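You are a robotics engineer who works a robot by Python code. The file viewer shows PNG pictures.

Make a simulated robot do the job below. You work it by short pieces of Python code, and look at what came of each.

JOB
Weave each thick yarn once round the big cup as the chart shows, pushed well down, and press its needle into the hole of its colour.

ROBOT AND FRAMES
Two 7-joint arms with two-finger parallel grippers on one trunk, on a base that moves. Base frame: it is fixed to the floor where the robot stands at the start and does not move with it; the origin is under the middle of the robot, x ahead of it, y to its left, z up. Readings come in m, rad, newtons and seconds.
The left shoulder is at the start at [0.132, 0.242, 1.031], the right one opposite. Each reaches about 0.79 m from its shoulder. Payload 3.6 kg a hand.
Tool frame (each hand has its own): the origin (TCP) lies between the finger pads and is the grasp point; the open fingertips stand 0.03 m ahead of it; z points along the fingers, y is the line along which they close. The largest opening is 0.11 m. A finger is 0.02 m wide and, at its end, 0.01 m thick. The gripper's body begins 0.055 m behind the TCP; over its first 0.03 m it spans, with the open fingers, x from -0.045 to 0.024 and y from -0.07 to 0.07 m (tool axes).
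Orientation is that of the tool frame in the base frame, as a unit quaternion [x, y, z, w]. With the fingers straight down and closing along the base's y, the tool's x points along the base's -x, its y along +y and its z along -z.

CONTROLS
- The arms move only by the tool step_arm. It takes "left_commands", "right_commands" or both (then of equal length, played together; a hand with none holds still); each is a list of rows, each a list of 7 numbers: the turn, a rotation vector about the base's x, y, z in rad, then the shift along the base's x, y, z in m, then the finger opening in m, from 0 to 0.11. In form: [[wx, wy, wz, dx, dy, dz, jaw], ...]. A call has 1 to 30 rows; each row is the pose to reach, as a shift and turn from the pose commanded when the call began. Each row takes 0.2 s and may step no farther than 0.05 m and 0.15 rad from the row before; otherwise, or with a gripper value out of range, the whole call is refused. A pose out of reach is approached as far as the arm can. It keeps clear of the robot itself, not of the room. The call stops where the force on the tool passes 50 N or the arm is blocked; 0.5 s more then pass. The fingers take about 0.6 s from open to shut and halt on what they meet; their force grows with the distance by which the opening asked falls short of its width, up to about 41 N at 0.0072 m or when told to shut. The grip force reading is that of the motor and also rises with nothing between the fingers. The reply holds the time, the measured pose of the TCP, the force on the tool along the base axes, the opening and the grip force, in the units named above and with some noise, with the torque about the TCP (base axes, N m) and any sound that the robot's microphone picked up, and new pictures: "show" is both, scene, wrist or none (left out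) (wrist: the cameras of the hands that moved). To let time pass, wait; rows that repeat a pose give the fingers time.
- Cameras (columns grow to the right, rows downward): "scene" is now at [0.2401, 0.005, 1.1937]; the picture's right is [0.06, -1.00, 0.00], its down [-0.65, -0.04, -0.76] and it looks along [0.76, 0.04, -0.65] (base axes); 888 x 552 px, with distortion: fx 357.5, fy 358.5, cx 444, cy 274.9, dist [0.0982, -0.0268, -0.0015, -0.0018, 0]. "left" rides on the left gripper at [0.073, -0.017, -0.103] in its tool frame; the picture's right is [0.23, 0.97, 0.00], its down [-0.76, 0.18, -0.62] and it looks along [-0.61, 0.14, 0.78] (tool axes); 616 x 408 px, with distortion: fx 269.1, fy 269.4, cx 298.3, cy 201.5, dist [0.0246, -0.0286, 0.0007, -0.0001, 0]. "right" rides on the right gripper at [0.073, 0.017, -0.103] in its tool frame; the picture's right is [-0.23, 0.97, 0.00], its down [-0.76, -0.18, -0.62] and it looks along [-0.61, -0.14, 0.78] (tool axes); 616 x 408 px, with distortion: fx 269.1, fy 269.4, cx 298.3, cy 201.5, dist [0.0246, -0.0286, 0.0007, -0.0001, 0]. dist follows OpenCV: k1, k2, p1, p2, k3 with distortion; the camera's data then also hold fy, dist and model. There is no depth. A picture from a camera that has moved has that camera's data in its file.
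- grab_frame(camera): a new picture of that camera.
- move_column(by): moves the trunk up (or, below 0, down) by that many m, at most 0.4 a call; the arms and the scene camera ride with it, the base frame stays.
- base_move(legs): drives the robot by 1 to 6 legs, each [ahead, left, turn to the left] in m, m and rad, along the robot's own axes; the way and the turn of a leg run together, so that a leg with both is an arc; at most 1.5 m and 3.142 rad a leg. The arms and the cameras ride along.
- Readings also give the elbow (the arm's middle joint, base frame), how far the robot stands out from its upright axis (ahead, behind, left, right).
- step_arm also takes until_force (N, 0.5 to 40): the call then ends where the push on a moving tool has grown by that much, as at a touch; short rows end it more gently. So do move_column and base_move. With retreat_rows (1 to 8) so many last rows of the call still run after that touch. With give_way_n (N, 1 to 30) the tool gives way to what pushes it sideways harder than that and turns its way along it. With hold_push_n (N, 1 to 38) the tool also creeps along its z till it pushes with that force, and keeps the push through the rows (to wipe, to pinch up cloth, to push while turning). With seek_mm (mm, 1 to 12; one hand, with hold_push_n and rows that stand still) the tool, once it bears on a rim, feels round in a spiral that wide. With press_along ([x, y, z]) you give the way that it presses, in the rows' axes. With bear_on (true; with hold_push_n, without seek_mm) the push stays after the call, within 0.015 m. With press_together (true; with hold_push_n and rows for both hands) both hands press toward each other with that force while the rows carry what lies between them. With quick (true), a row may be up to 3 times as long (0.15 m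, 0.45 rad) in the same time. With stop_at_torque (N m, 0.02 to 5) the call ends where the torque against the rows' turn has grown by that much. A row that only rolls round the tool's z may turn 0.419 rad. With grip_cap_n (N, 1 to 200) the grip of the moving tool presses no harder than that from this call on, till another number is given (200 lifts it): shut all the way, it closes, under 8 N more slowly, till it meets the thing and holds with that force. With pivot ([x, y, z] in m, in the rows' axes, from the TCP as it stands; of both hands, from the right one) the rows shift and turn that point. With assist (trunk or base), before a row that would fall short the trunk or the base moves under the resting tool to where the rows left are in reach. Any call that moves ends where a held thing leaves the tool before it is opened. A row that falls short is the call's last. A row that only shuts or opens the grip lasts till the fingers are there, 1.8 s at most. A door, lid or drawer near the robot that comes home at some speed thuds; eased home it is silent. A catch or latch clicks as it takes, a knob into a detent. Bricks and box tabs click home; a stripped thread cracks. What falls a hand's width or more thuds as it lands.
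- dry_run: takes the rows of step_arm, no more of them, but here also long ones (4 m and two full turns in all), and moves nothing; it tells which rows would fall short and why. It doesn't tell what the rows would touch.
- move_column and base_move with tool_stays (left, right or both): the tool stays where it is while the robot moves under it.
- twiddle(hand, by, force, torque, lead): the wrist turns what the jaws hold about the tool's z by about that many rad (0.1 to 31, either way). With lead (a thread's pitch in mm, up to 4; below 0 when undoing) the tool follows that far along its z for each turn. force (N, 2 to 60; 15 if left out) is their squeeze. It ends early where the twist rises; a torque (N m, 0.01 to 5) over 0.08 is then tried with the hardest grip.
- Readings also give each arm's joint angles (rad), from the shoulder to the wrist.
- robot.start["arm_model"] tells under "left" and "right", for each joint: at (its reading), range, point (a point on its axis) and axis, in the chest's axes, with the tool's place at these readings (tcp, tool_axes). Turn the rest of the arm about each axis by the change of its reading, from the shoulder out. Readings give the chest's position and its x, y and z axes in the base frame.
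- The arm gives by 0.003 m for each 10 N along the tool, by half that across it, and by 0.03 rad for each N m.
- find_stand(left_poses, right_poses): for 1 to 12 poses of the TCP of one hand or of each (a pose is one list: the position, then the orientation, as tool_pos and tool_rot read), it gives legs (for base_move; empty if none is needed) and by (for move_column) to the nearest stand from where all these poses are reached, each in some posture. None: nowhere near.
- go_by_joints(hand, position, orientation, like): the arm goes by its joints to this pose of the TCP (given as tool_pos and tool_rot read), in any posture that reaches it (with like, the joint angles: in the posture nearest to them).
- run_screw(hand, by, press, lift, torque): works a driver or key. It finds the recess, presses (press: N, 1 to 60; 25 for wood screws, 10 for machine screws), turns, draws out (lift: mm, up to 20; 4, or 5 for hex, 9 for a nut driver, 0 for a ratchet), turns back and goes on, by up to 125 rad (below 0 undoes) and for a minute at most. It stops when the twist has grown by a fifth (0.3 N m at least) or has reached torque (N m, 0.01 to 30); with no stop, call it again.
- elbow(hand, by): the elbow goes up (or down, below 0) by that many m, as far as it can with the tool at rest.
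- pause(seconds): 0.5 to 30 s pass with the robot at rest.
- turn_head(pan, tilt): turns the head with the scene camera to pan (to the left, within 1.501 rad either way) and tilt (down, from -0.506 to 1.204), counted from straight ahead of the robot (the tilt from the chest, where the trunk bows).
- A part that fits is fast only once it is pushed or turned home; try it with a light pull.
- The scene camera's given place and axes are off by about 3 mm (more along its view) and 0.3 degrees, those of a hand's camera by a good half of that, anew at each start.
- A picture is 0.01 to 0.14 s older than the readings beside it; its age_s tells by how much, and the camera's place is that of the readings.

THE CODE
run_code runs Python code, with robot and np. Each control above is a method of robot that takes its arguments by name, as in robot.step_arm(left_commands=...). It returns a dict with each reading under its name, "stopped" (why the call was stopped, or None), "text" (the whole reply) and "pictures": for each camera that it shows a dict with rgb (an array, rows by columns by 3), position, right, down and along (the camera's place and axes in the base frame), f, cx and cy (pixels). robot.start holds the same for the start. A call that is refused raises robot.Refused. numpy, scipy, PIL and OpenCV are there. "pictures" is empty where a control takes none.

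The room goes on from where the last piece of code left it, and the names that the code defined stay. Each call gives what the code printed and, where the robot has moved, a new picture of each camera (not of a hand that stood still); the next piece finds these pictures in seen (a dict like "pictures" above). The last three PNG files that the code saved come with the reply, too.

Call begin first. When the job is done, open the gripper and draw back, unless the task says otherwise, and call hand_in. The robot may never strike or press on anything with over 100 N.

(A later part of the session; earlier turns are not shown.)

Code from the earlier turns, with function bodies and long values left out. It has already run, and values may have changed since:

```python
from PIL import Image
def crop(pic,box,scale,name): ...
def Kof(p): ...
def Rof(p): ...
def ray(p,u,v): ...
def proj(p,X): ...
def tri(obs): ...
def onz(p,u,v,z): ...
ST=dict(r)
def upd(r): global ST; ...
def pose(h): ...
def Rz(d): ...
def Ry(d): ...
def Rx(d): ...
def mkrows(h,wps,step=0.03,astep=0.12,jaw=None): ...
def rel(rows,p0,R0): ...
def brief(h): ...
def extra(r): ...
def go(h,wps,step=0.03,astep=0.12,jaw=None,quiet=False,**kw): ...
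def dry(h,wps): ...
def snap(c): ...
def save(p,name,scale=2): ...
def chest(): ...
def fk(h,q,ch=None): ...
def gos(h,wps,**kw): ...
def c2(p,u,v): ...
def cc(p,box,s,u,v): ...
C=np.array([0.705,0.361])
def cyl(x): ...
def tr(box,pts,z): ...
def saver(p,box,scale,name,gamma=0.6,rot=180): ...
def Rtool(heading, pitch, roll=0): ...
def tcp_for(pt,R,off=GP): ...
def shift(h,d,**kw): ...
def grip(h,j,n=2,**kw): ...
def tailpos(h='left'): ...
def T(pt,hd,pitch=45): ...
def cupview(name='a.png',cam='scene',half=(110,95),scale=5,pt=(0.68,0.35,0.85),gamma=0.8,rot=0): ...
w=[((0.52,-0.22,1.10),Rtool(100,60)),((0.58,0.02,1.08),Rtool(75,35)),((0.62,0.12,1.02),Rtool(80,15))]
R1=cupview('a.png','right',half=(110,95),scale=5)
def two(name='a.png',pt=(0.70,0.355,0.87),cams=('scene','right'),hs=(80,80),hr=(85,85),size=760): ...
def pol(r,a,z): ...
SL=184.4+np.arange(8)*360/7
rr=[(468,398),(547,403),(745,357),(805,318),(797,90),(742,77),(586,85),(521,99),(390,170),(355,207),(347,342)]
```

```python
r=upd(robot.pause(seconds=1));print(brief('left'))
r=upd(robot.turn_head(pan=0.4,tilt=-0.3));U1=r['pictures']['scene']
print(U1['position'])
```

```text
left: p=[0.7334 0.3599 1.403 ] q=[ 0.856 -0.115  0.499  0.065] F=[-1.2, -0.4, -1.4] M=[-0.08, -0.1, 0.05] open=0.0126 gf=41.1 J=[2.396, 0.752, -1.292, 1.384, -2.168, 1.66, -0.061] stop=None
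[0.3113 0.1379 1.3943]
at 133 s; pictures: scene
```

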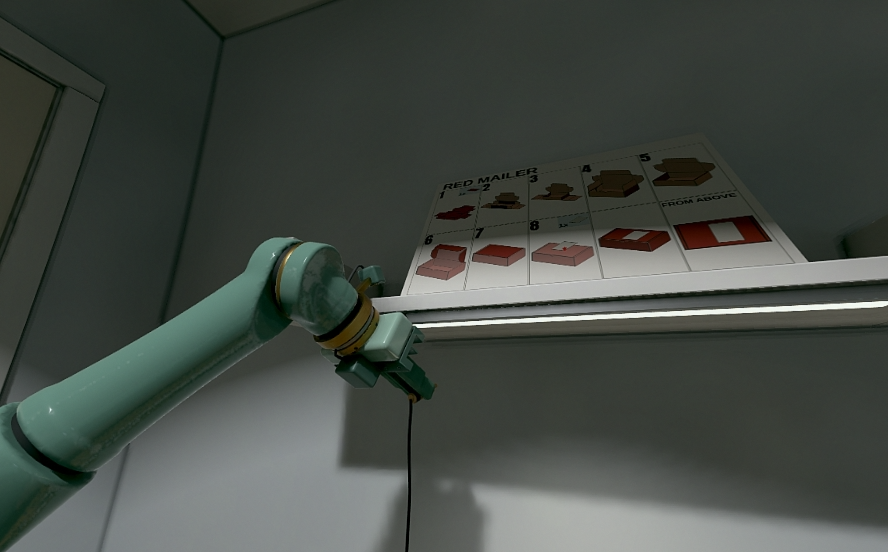

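```python
go('left',[T((0.70,0.33,1.375),-15,30)],step=0.006)
r=upd(robot.pause(seconds=1));print(brief('left'))
U2=snap('scene');save(U2,'a.png',1.7)
LU=snap('left');print(LU['position'])
```

```text
left: p=[0.6961 0.3316 1.3973] q=[ 0.859 -0.114  0.494  0.066] F=[0.6, 0.1, -0.9] M=[0.03, -0.01, 0.03] open=0.0126 gf=40.9 J=[2.424, 0.775, -1.286, 1.548, -2.187, 1.723, 0.061] stop=None
left: p=[0.6973 0.3301 1.3966] q=[ 0.86  -0.111  0.494  0.065] F=[-0.2, 0.1, 0.2] M=[-0.01, 0.0, -0.01] open=0.0126 gf=40.7 J=[2.426, 0.773, -1.29, 1.552, -2.196, 1.726, 0.072] stop=None
[0.6495 0.3606 1.5101]
at 136 s; pictures: scene, left, a.png
```

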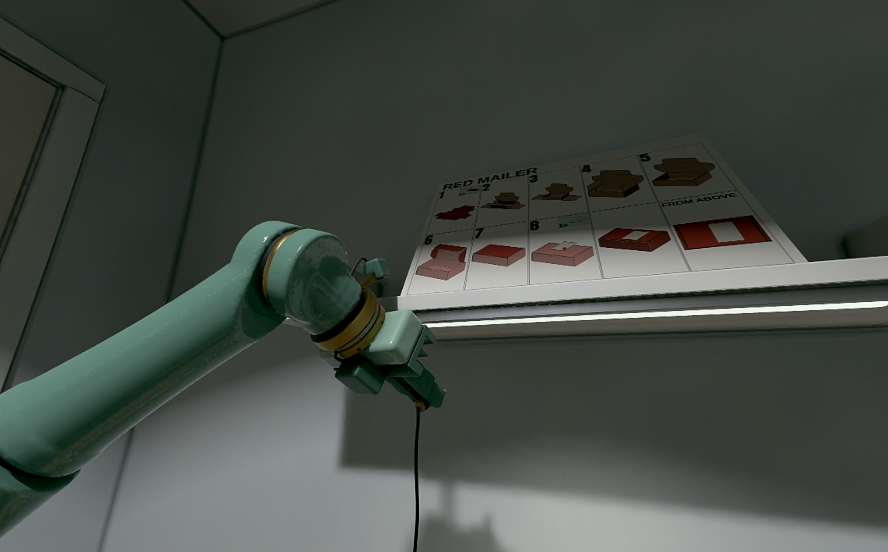

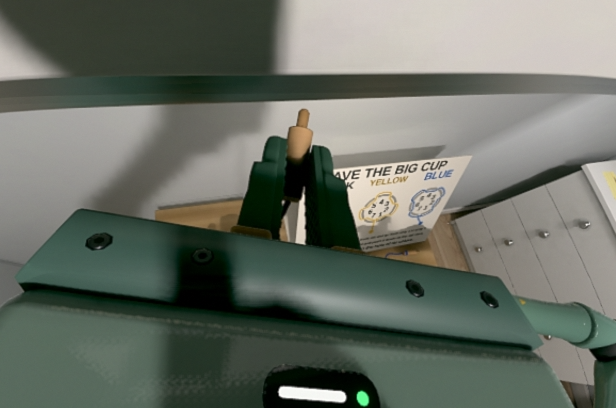

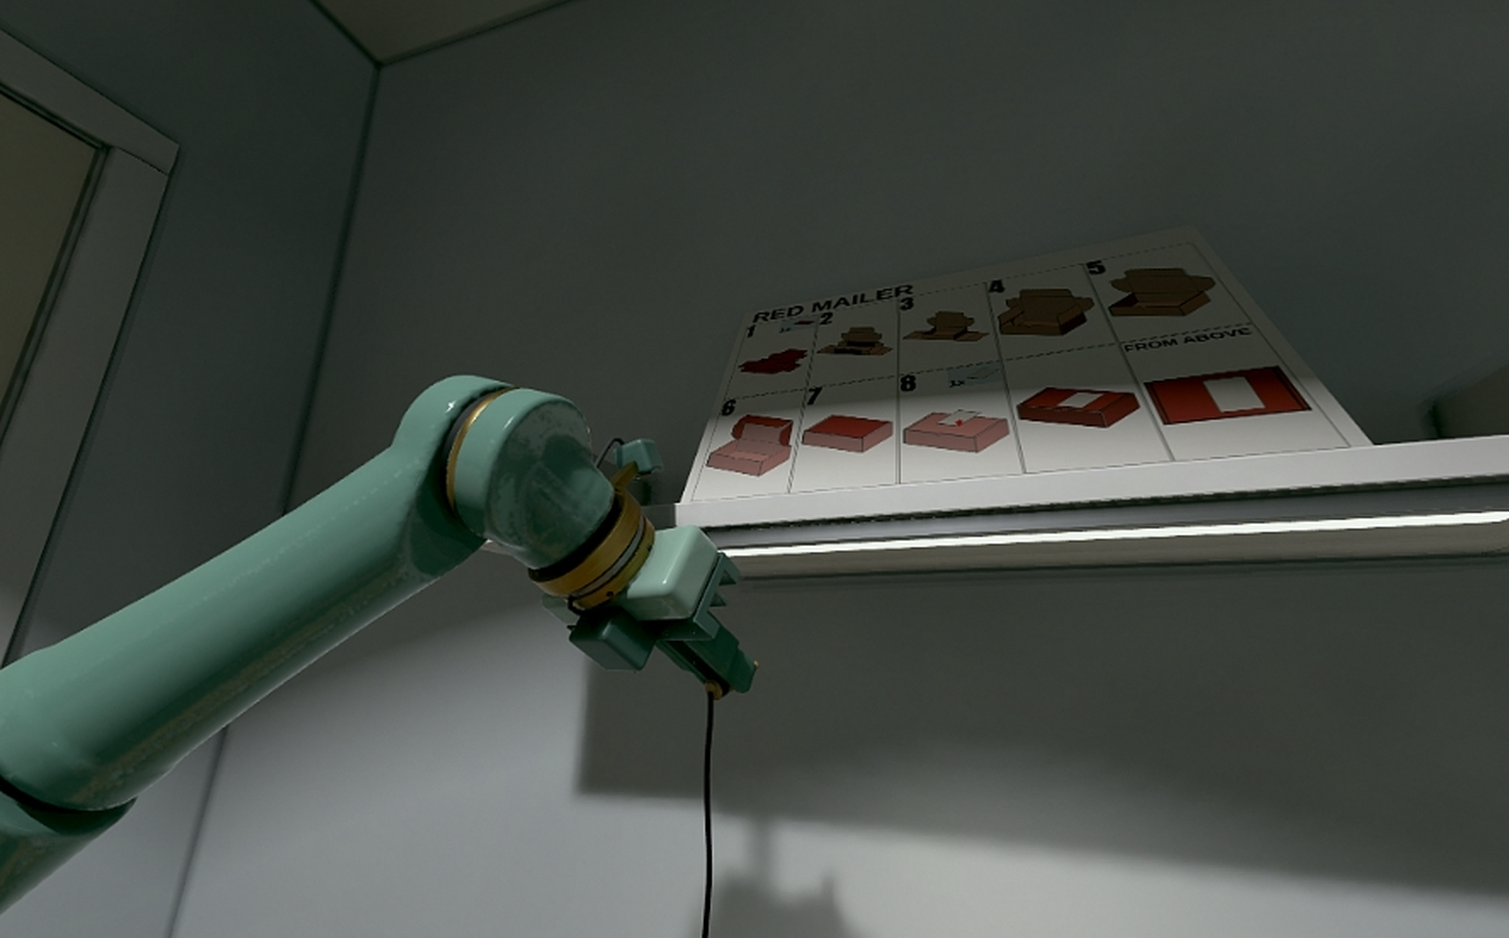

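```python
def plane(p,a,b):
    o,d1=ray(p,*a);_,d2=ray(p,*b);n=np.cross(d1,d2);n/=np.linalg.norm(n);return n,n@o
def hitplane(p,u,v,pl):
    o,d=ray(p,u,v);return o+d*(pl[1]-pl[0]@o)/(pl[0]@d)
pl=plane(LU,(150,76),(450,74))
for u,v in [(700,503),(1000,479),(1400,443)]: print('top edge',hitplane(U2,u/1.7,v/1.7,pl))
pl=plane(LU,(150,106),(450,97))
for u,v in [(700,527),(1000,511),(1400,484)]: print('low edge',hitplane(U2,u/1.7,v/1.7,pl))
nw=np.array([np.cos(np.radians(3.9)),np.sin(np.radians(3.9)),0])
for name,xx,pts in [('back',0.94,[(800,577),(1400,558)]),('light',0.74,[(800,553),(1400,526)]),('light',0.80,[(800,553),(1400,526)])]:
    for u,v in pts: print(name,hitplane(U2,u/1.7,v/1.7,(nw,nw@[xx,0.36,0])))
r=upd(robot.turn_head(pan=0.35,tilt=0.55))
```

```text
top edge [0.6687 0.3281 1.4928]
top edge [0.682  0.1394 1.4923]
top edge [ 0.6922 -0.0297  1.4936]
low edge [0.6776 0.3323 1.4782]
low edge [0.692  0.1416 1.4757]
low edge [ 0.7025 -0.0298  1.4764]
back [0.9408 0.3489 1.4744]
back [ 0.9736 -0.1325  1.4749]
light [0.7453 0.2829 1.4672]
light [ 0.7681 -0.0526  1.4671]
light [0.8039 0.3025 1.4771]
light [ 0.8299 -0.0784  1.4769]
at 138 s; pictures: scene
```

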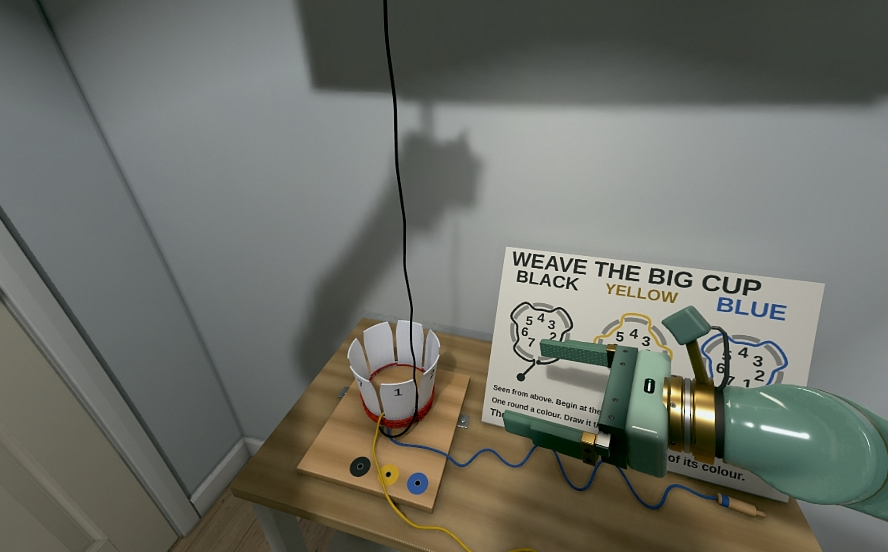

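```python
def handpts(h,p,R):
    s=-1 if h=='left' else 1
    P=[([0.073,0.017*s,-0.103],0.03),([0,0,-0.19],0.055),([0,0,-0.13],0.045),([0.01,0,0.03],0.012),([-0.01,0,0.03],0.012),([0.021,0,0.053],0.005)]
    for x in (-0.045,0.024):
        for y in (-0.07,0.07):
            for z in (-0.055,-0.085): P.append(([x,y,z],0.003))
    P.append(([-0.06,0,-0.11],0.025))
    return [(p+R.apply(a),r) for a,r in P]
def clear(h,p,R):
    out={}
    for q,r in handpts(h,p,R):
        xx=q[0]+0.068*(q[1]-0.36)
        d=dict(wall=0.938-xx-r,shelf=np.hypot(max(0,0.667-xx),max(0,1.462-q[2]))-r,table=(q[2]-0.78-r) if xx>0.5-r else 1)
        # chart: plane from (x=.710,z=.78) to (.863,1.04) in the table's axes, y below .23
        a=np.array([0.710,0.78]);e=np.array([0.153,0.26]);t=np.clip((np.array([xx,q[2]])-a)@e/(e@e),0,1)
        d['chart']=np.hypot(np.linalg.norm(np.array([xx,q[2]])-a-t*e),max(0,q[1]-0.226))-r
        rr=np.hypot(*(q[:2]-C)); d['cup']=np.hypot(max(0,rr-0.076),max(0,q[2]-0.9125))-r
        for k,v in d.items(): out[k]=min(out.get(k,9),v)
    return out
def gos(h,wps,margin=0.012,ignore=(),**kw):
    t=dry(h,wps)
    if 'every row' not in t: print('NOT MOVED:',t); return None
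    rows=mkrows(h,wps,0.01,0.05);c0=clear(h,*pose(h));m={}
    for p,R,j in rows:
        for k,v in clear(h,p,R).items(): m[k]=min(m.get(k,9),v)
    bad={k:round(v,4) for k,v in m.items() if v<min(margin,c0[k]-0.002) and k not in ignore}
    if bad: print('NOT MOVED: too near',bad); return None
    return go(h,wps,**kw)
print(clear('left',*pose('left')))
r=upd(robot.turn_head(pan=0.35,tilt=0.85))
gos('left',[T((0.70,0.33,1.372),-15,10),T((0.70,0.33,1.372),-15,-15)],step=0.006,astep=0.05)
print(clear('left',*pose('left')),ST['left_elbow'])
PS=two()
```

```text
{'wall': np.float64(0.1841101602276385), 'shelf': np.float64(-0.014313592033449923), 'table': np.float64(0.5807534218772183), 'chart': np.float64(0.36527926228859536), 'cup': np.float64(0.4482534218772184)}
left: p=[0.6816 0.3368 1.3869] q=[ 0.61  -0.083  0.781  0.104] F=[-0.1, 0.0, -0.1] M=[0.03, 0.01, 0.02] open=0.0126 gf=41.1 J=[2.073, 1.08, -1.178, 2.129, -2.857, 1.051, 0.89] stop=None
{'wall': np.float64(0.20913262951690692), 'shelf': np.float64(0.0369057045348612), 'table': np.float64(0.49707843175303024), 'chart': np.float64(0.3750194223358798), 'cup': np.float64(0.3662656240169255)} [0.3879, 0.6118, 1.197]
at 144 s; pictures: scene, left, a.png
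```

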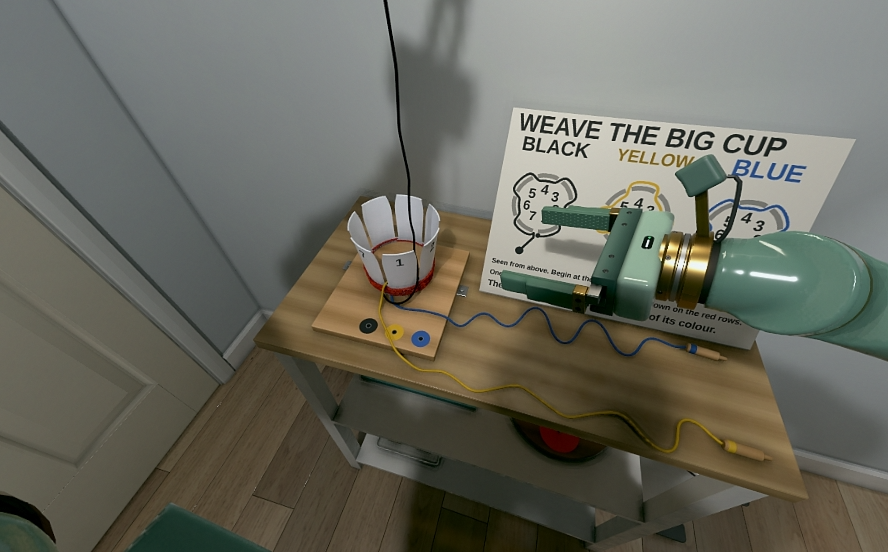

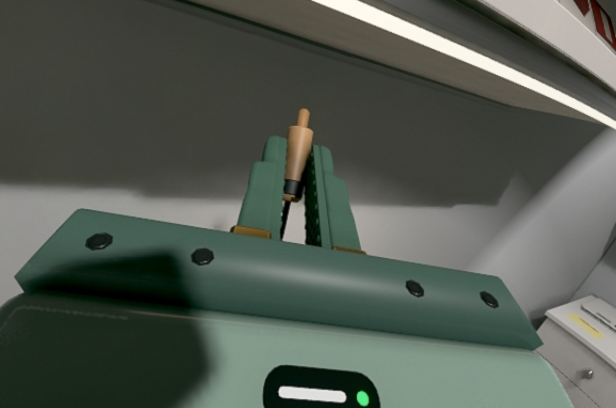

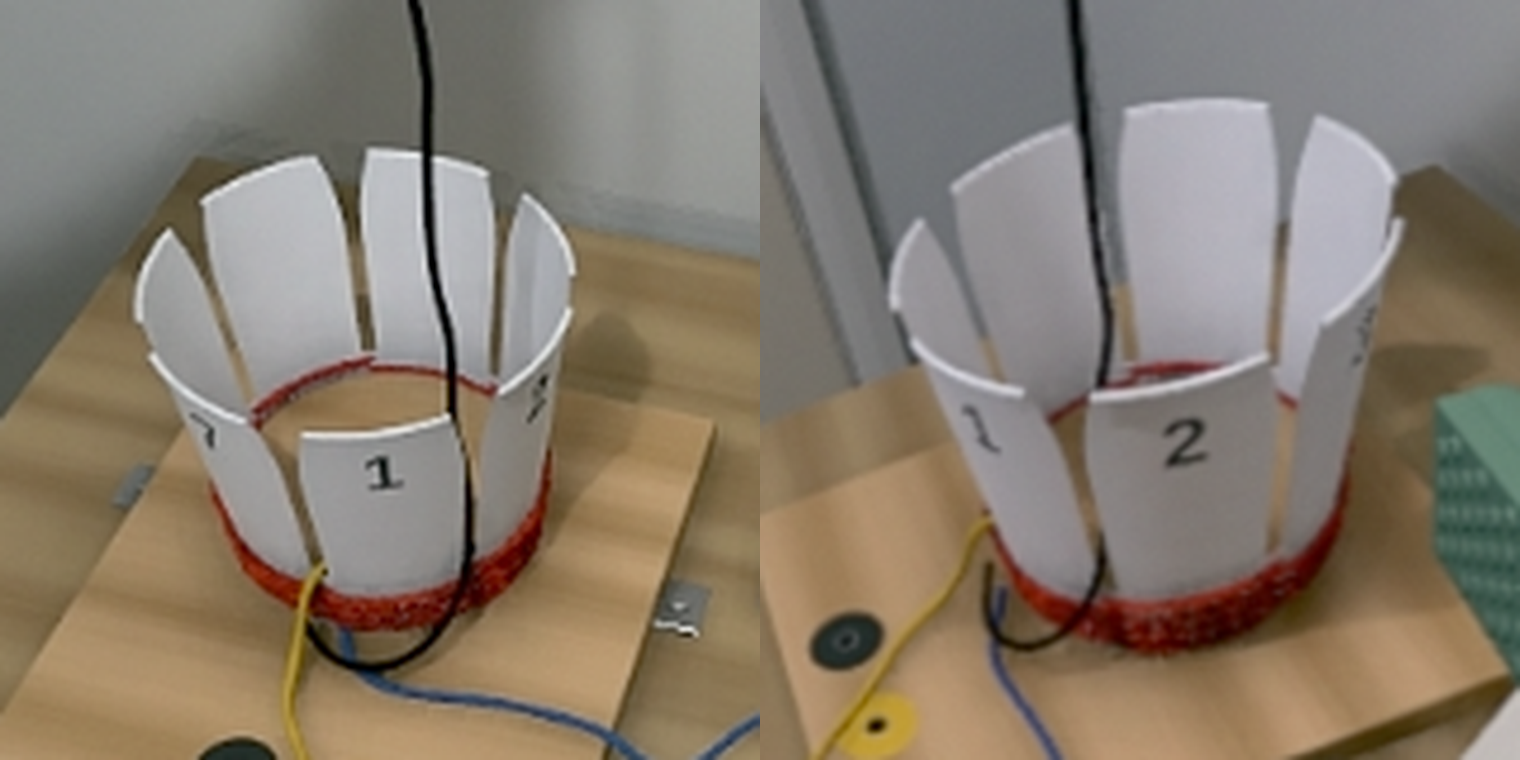

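```python
from scipy.optimize import brentq
def cat_h(l,d):
    d=min(d,l*0.98);a=brentq(lambda a:a*np.sinh(d/a)-l,d/30,50);return np.hypot(l,a)-a
def from_slit(k,ang,d,l,dz=0):
    s=pol(0.064,SL[k],0.835)
    return np.array([s[0]+d*np.cos(np.radians(ang)),s[1]+d*np.sin(np.radians(ang)),0.835+cat_h(l,d)+dz])
pts=[from_slit(1,5,0.07,0.55),from_slit(1,-15,0.10,0.55),from_slit(1,-20,0.15,0.55)];print(pts)
gos('left',[T(p,-15,-13) for p in pts],step=0.005)
robot.pause(seconds=1)
PS=two()
```

```text
[array([0.7388, 0.3141, 1.3685]), array([0.7656, 0.2822, 1.3587]), array([0.81  , 0.2567, 1.3393])]
NOT MOVED: left hand would fall short: row 1, 2, 3 (row 1: joint 5 at its end (1 is at the shoulder); short by 0.034 m and 0.017 rad; another posture of the arm reaches the last pose; with assist the robot looks for a place from which the rows are in reach)
at 145 s; pictures: scene, a.png
```

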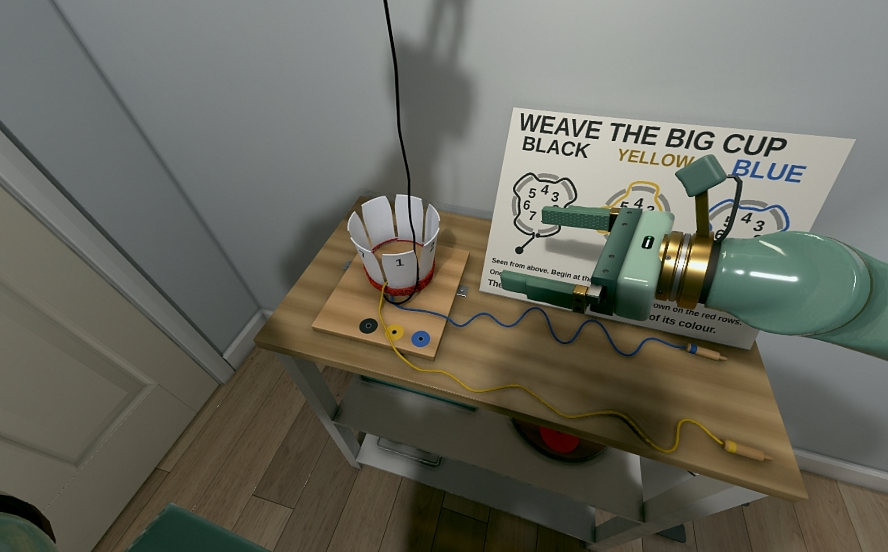

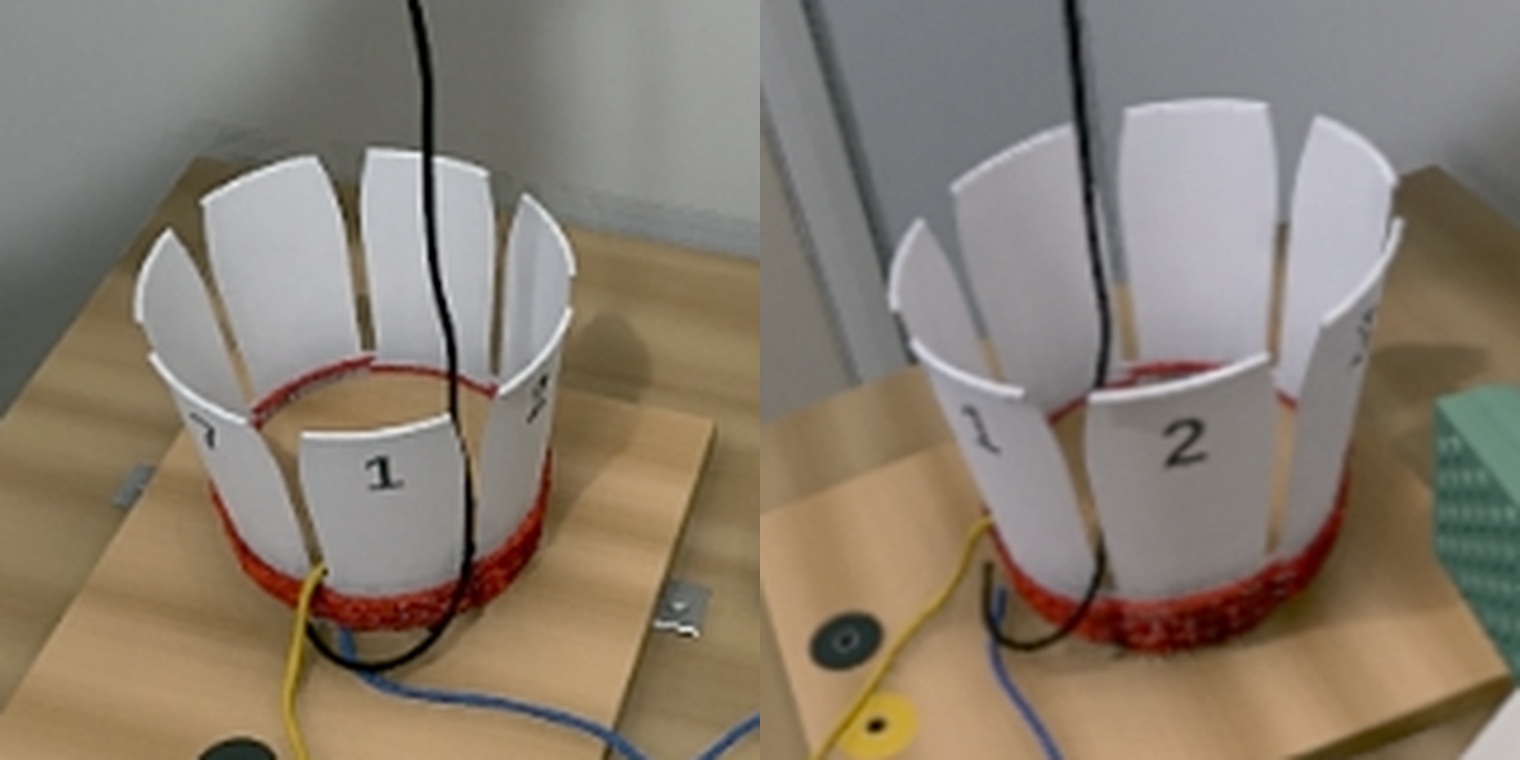

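```python
for hd in (0,-15,-30,-45,-60):
    for pt in (-25,-15,-5):
        w=[T(tailpos(),hd,pt)]+[T(p,hd,pt) for p in pts+[np.array([0.84,0.36,1.30])]]
        print(hd,pt,dry('left',w)[:110],round(min(clear('left',*x)['shelf'] for x in w),3))
```

```text
0 -25 left hand would fall short: row 1, 2, 3, 4, 5 (row 1: joint 5 at its end (1 is at the shoulder); short by 0.00 0.032
0 -15 left hand would fall short: row 1, 2, 3, 4, 5 (row 1: joint 5 at its end (1 is at the shoulder); short by 0.00 0.032
0 -5 left hand would fall short: row 5 (row 5: joint 5 at its end (1 is at the shoulder); short by 0.069 m and 0.01 0.008
-15 -25 left hand would fall short: row 1, 2, 3, 4, 5 (row 1: joint 5 at its end (1 is at the shoulder); short by 0.00 0.032
-15 -15 left hand would fall short: row 2, 3, 4, 5 (row 2: joint 5 at its end (1 is at the shoulder); short by 0.039 m 0.025
-15 -5 every row is in reach -0.0
-30 -25 every row is in reach 0.032
-30 -15 every row is in reach 0.017
-30 -5 every row is in reach -0.007
-45 -25 every row is in reach 0.032
-45 -15 every row is in reach 0.007
-45 -5 every row is in reach -0.017
-60 -25 every row is in reach 0.029
-60 -15 every row is in reach 0.005
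-60 -5 every row is in reach -0.017
at 145 s; pictures: scene
```

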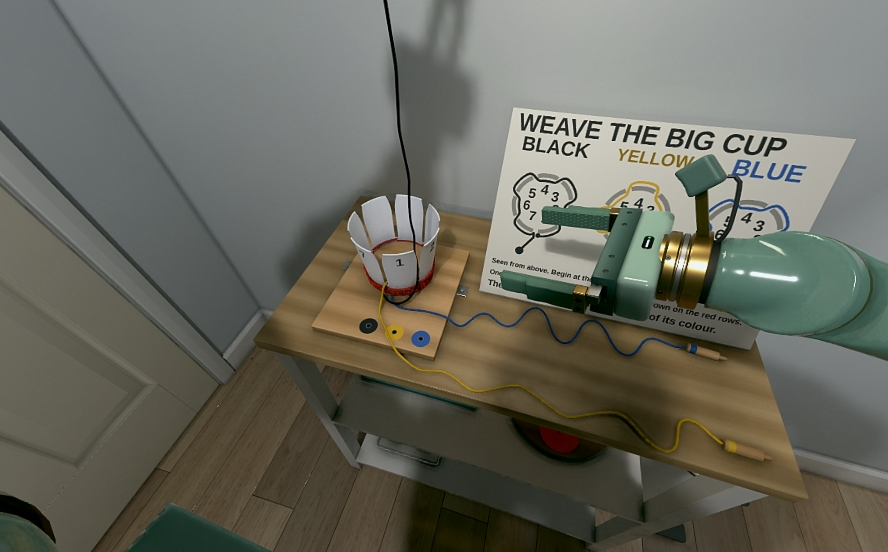

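```python
HD,PT=-32,-22
gos('left',[T(tailpos(),HD,-15),T(tailpos(),HD,PT)],astep=0.04)
gos('left',[T(p,HD,PT) for p in pts],step=0.005)
robot.pause(seconds=1)
PS=two()
```

```text
left: p=[0.6813 0.3414 1.3847] q=[ 0.536 -0.153  0.798  0.228] F=[0.1, -0.2, 0.4] M=[0.03, -0.02, 0.0] open=0.0126 gf=41.7 J=[1.782, 1.159, -0.99, 2.063, -2.723, 0.478, 1.038] stop=None
left: p=[0.7942 0.2669 1.3493] q=[ 0.537 -0.153  0.798  0.228] F=[0.2, 0.4, -0.1] M=[-0.03, -0.03, -0.01] open=0.0126 gf=40.8 J=[1.522, 0.658, -0.757, 1.709, -2.766, 0.496, 0.62] stop=None
at 155 s; pictures: scene, left, a.png
```

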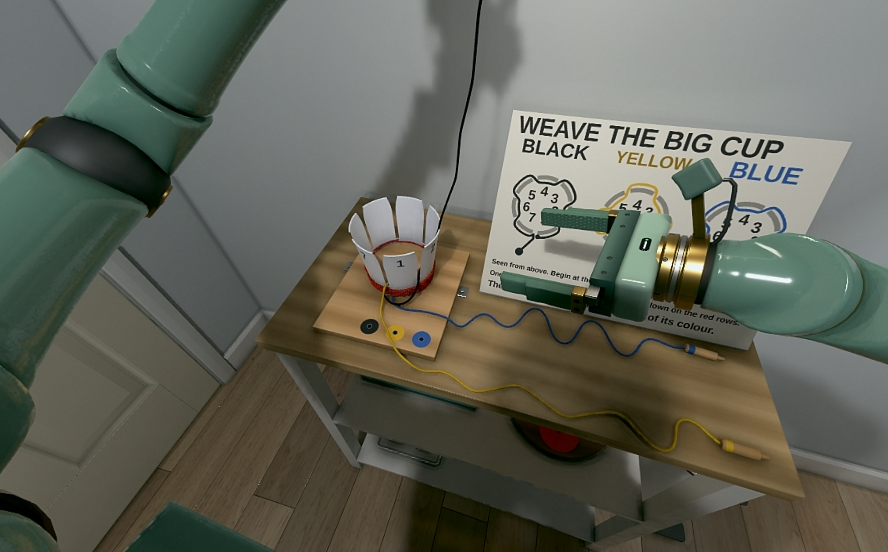

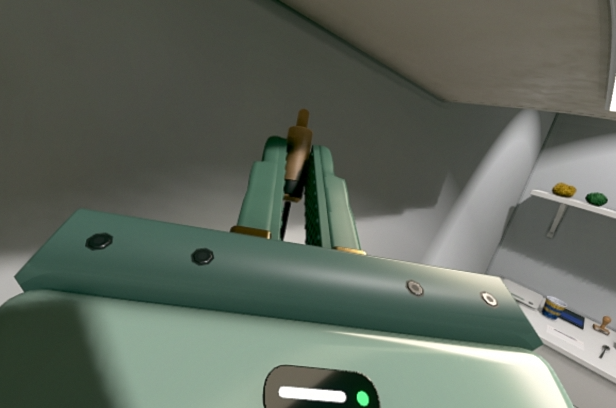

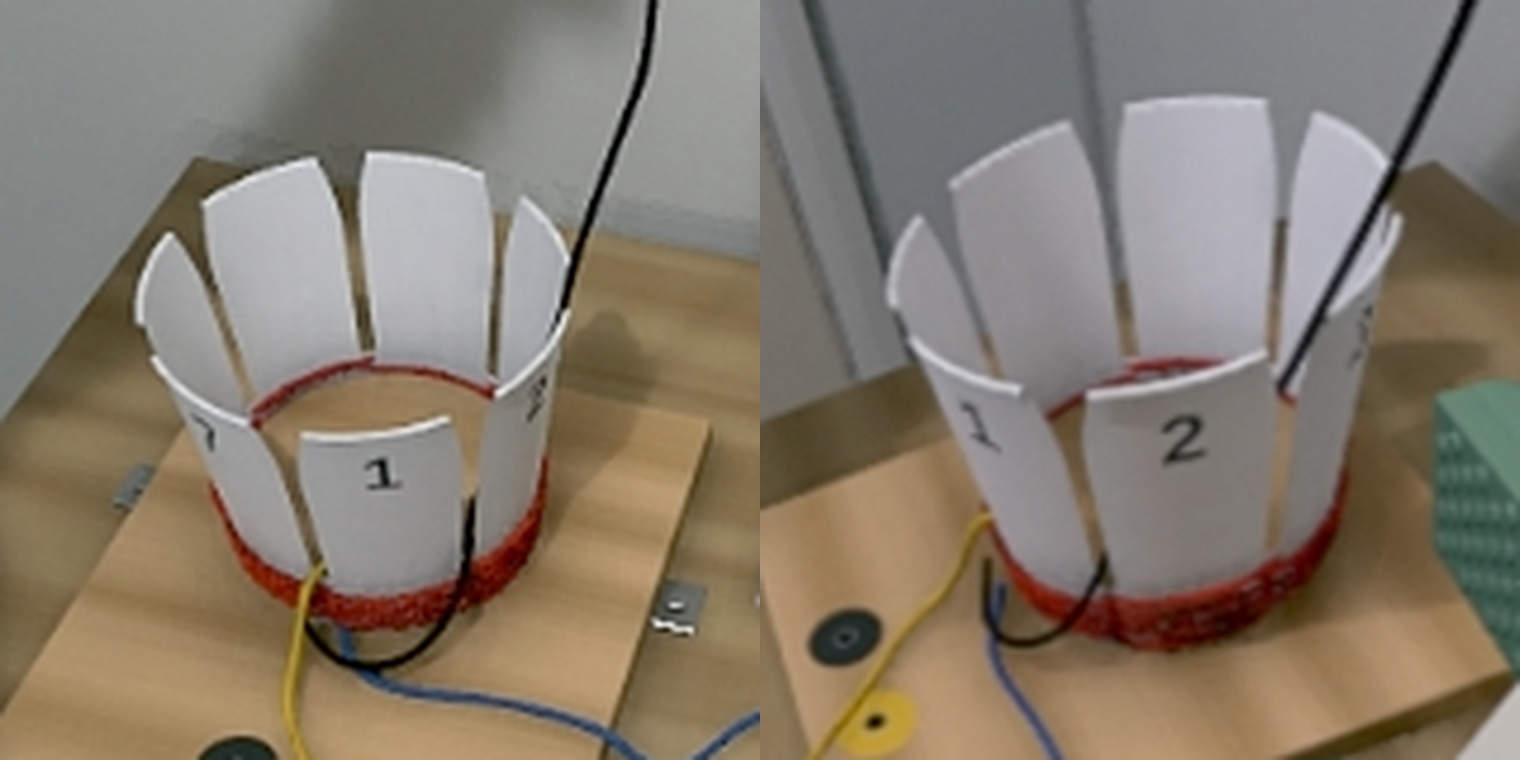

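```python
gos('left',[T((0.81,0.225,1.315),HD,PT),T((0.82,0.225,1.295),HD,PT)],step=0.005)
robot.pause(seconds=1)
PS=two()
```

```text
left: p=[0.8026 0.2359 1.3069] q=[ 0.539 -0.156  0.796  0.227] F=[-0.6, 0.6, 1.3] M=[-0.02, 0.01, -0.02] open=0.0126 gf=41.2 J=[1.311, 0.457, -0.559, 1.717, -2.789, 0.562, 0.328] stop=None
at 160 s; pictures: scene, left, a.png
```

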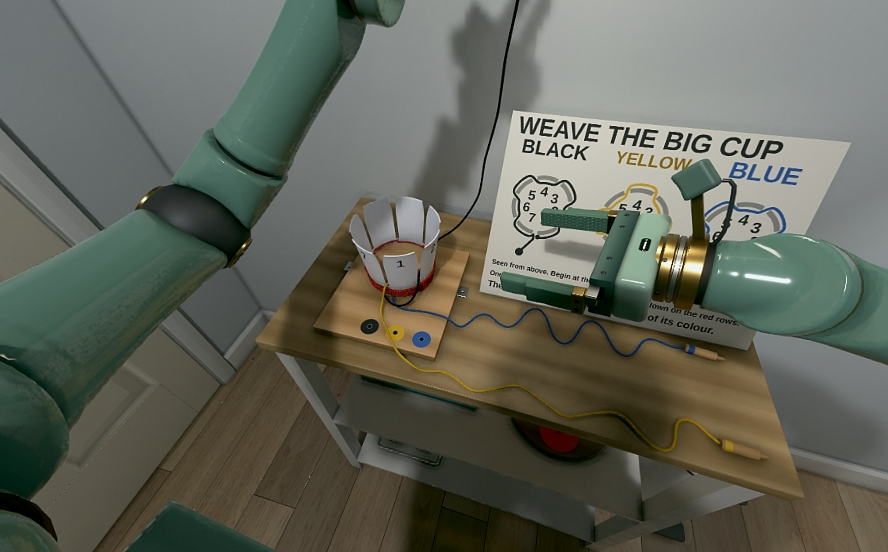

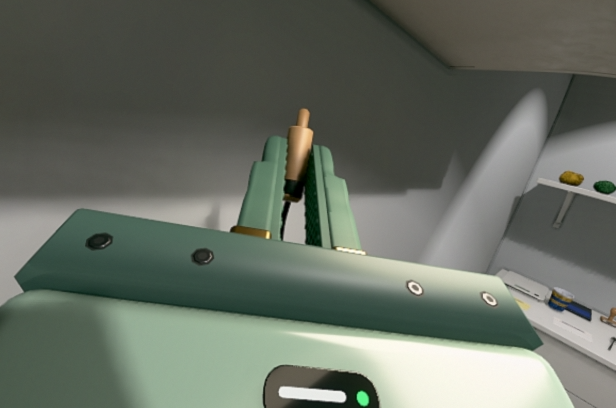

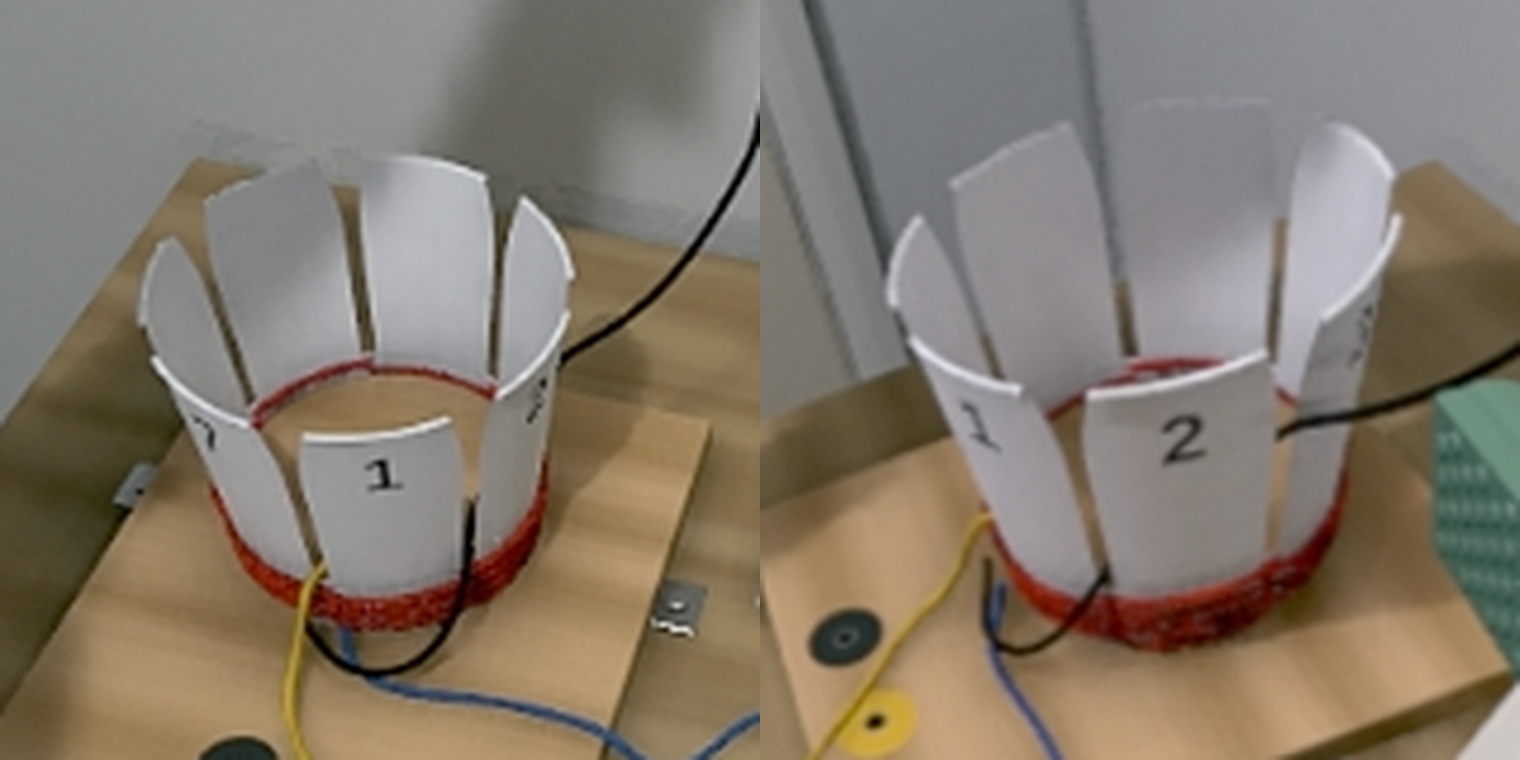

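```python
gos('left',[T((0.835,0.29,1.285),HD,PT),T((0.835,0.35,1.285),HD,PT)],step=0.005)
robot.pause(seconds=1)
PS=two()
```

```text
left: p=[0.8196 0.3602 1.2966] q=[ 0.537 -0.155  0.796  0.232] F=[-0.3, 0.6, -0.3] M=[-0.04, 0.0, -0.01] open=0.0126 gf=40.7 J=[1.445, 0.869, -0.826, 1.59, -2.049, 0.131, 0.185] stop=None
at 166 s; pictures: scene, left, a.png
```

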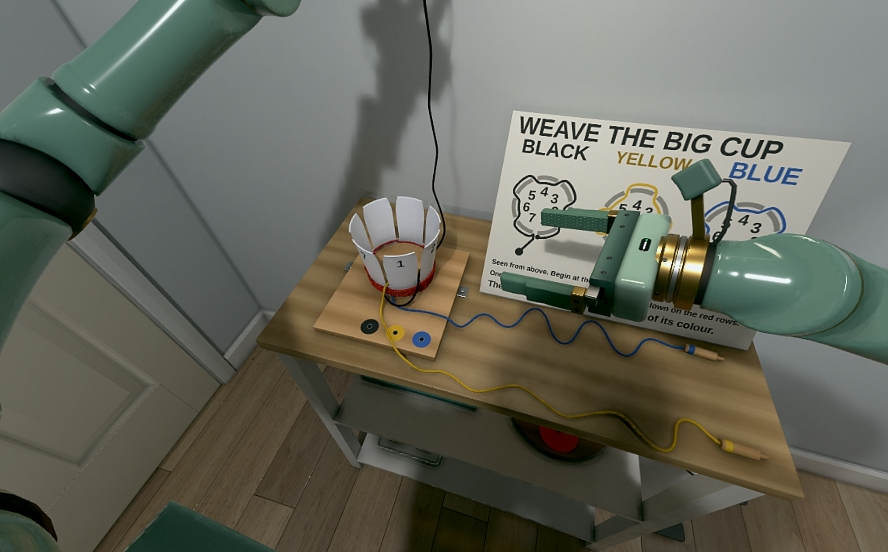

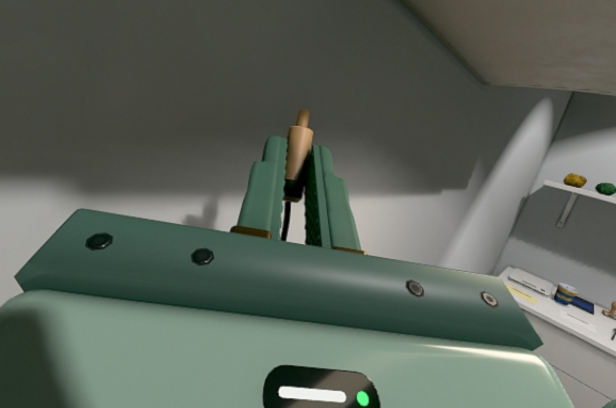

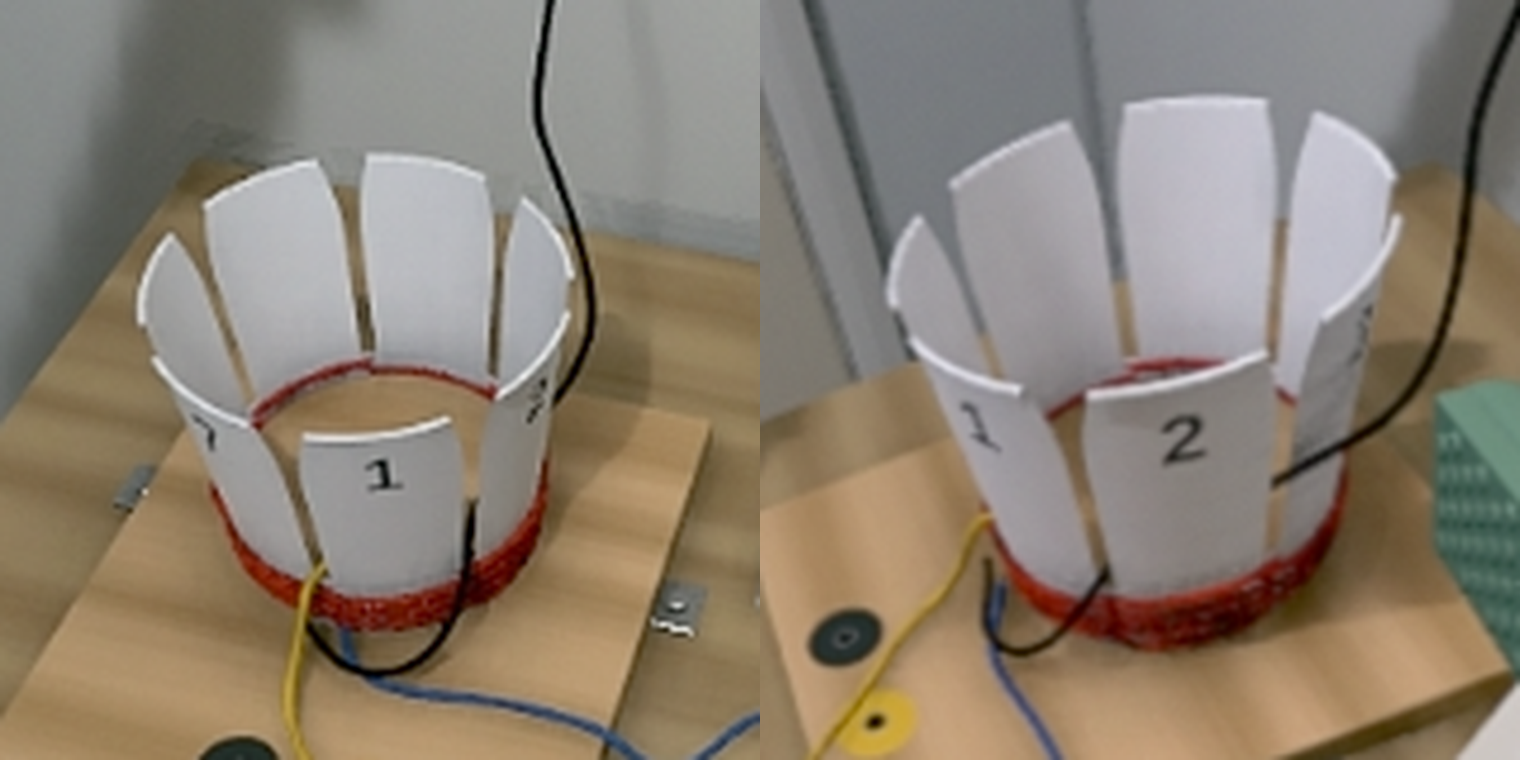

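```python
def px(p,u,v,off=0): return cc(p,p['box'],p['scale'],u-off,v)
sc=[(303,437),(448,420),(497,396),(569,315),(573,276),(524,198),(486,178),(367,155),(317,161),(207,206),(172,234),(143,322),(155,359),(250,422)]
rc=[(912,341),(1021,388),(1088,396),(1265,353),(1324,318),(1399,217),(1393,179),(1316,114),(1267,100),(1125,105),(1069,123),(953,184),(918,216),(895,307)]
X=[]
for a,b_ in zip(sc,rc):
    x,e=tri([px(PS[0],*a),px(PS[1],*b_,760)]);X.append(x)
X=np.array(X);print(X.mean(0),X.std(0),e)
print([np.round(cyl(x),3) for x in X])
```

```text
[0.7028 0.3607 0.9155] [0.0511 0.0508 0.0008] [array([-0.2, -0.8]), array([-0.2,  0.9])]
[array([  0.074, 190.583,   0.914]), array([  0.073, 226.504,   0.915]), array([  0.073, 241.27 ,   0.914]), array([  0.072, 277.658,   0.915]), array([  0.072, 292.381,   0.916]), array([  0.071, 330.241,   0.915]), array([  0.07 , 344.974,   0.915]), array([ 0.07 , 23.057,  0.916]), array([ 0.07 , 37.952,  0.916]), array([ 0.069, 75.78 ,  0.917]), array([ 0.072, 90.493,  0.916]), array([  0.073, 126.58 ,   0.916]), array([  0.074, 141.498,   0.916]), array([  0.074, 177.023,   0.916])]
at 166 s; pictures: none, as the robot has not moved
```

```python
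gos('left',[T((0.80,0.372,1.29),HD,PT),T((0.745,0.385,1.295),HD,PT)],step=0.004)
robot.pause(seconds=1)
PS=two()
```

```text
left: p=[0.7272 0.3956 1.3063] q=[ 0.538 -0.153  0.797  0.228] F=[-0.3, -0.5, -0.9] M=[0.01, -0.04, -0.01] open=0.0126 gf=41.3 J=[1.164, 1.08, -0.485, 1.941, -2.257, 0.283, 0.403] stop=None
at 173 s; pictures: scene, left, a.png
```

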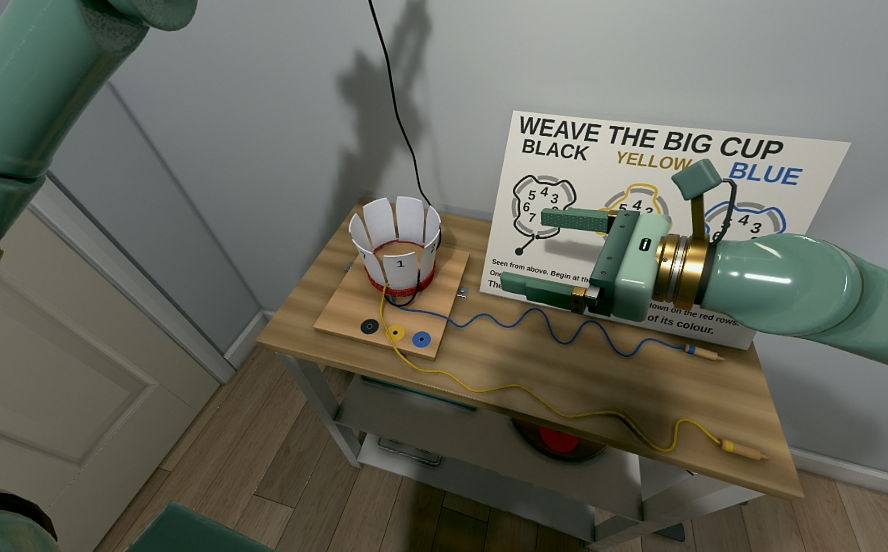

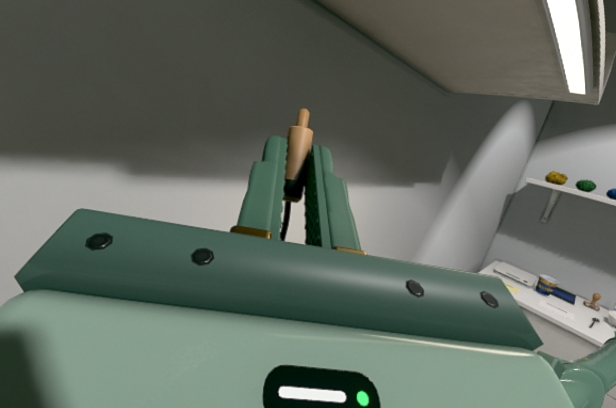

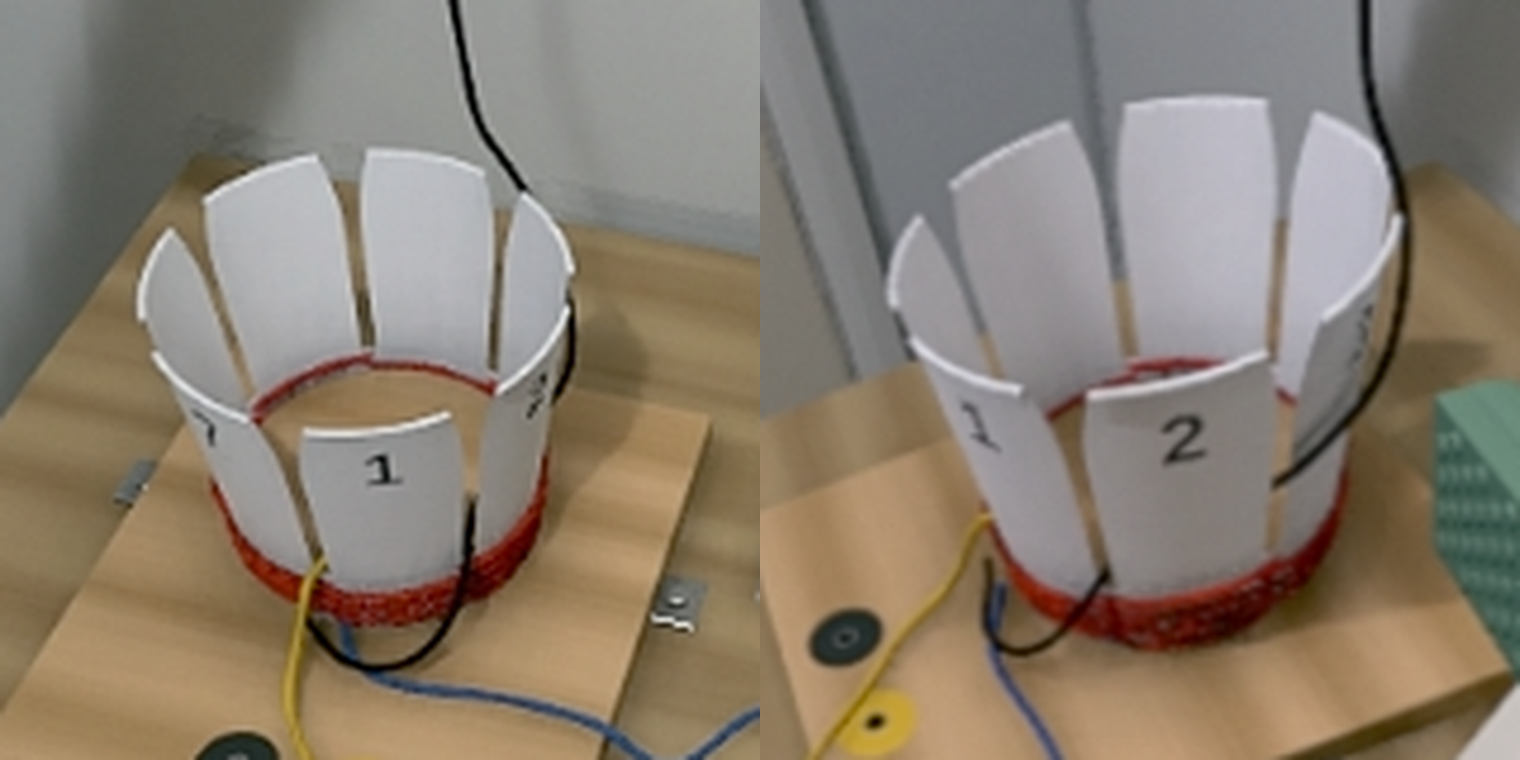

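```python
gos('left',[T((0.74,0.345,1.312),HD,PT)],step=0.004)
robot.pause(seconds=1)
PS=two()
```

```text
left: p=[0.724  0.3555 1.3226] q=[ 0.538 -0.154  0.797  0.228] F=[-0.4, 0.0, 0.7] M=[-0.02, -0.02, 0.01] open=0.0126 gf=41.2 J=[1.208, 0.923, -0.44, 1.988, -2.477, 0.497, 0.428] stop=None
at 176 s; pictures: scene, left, a.png
```

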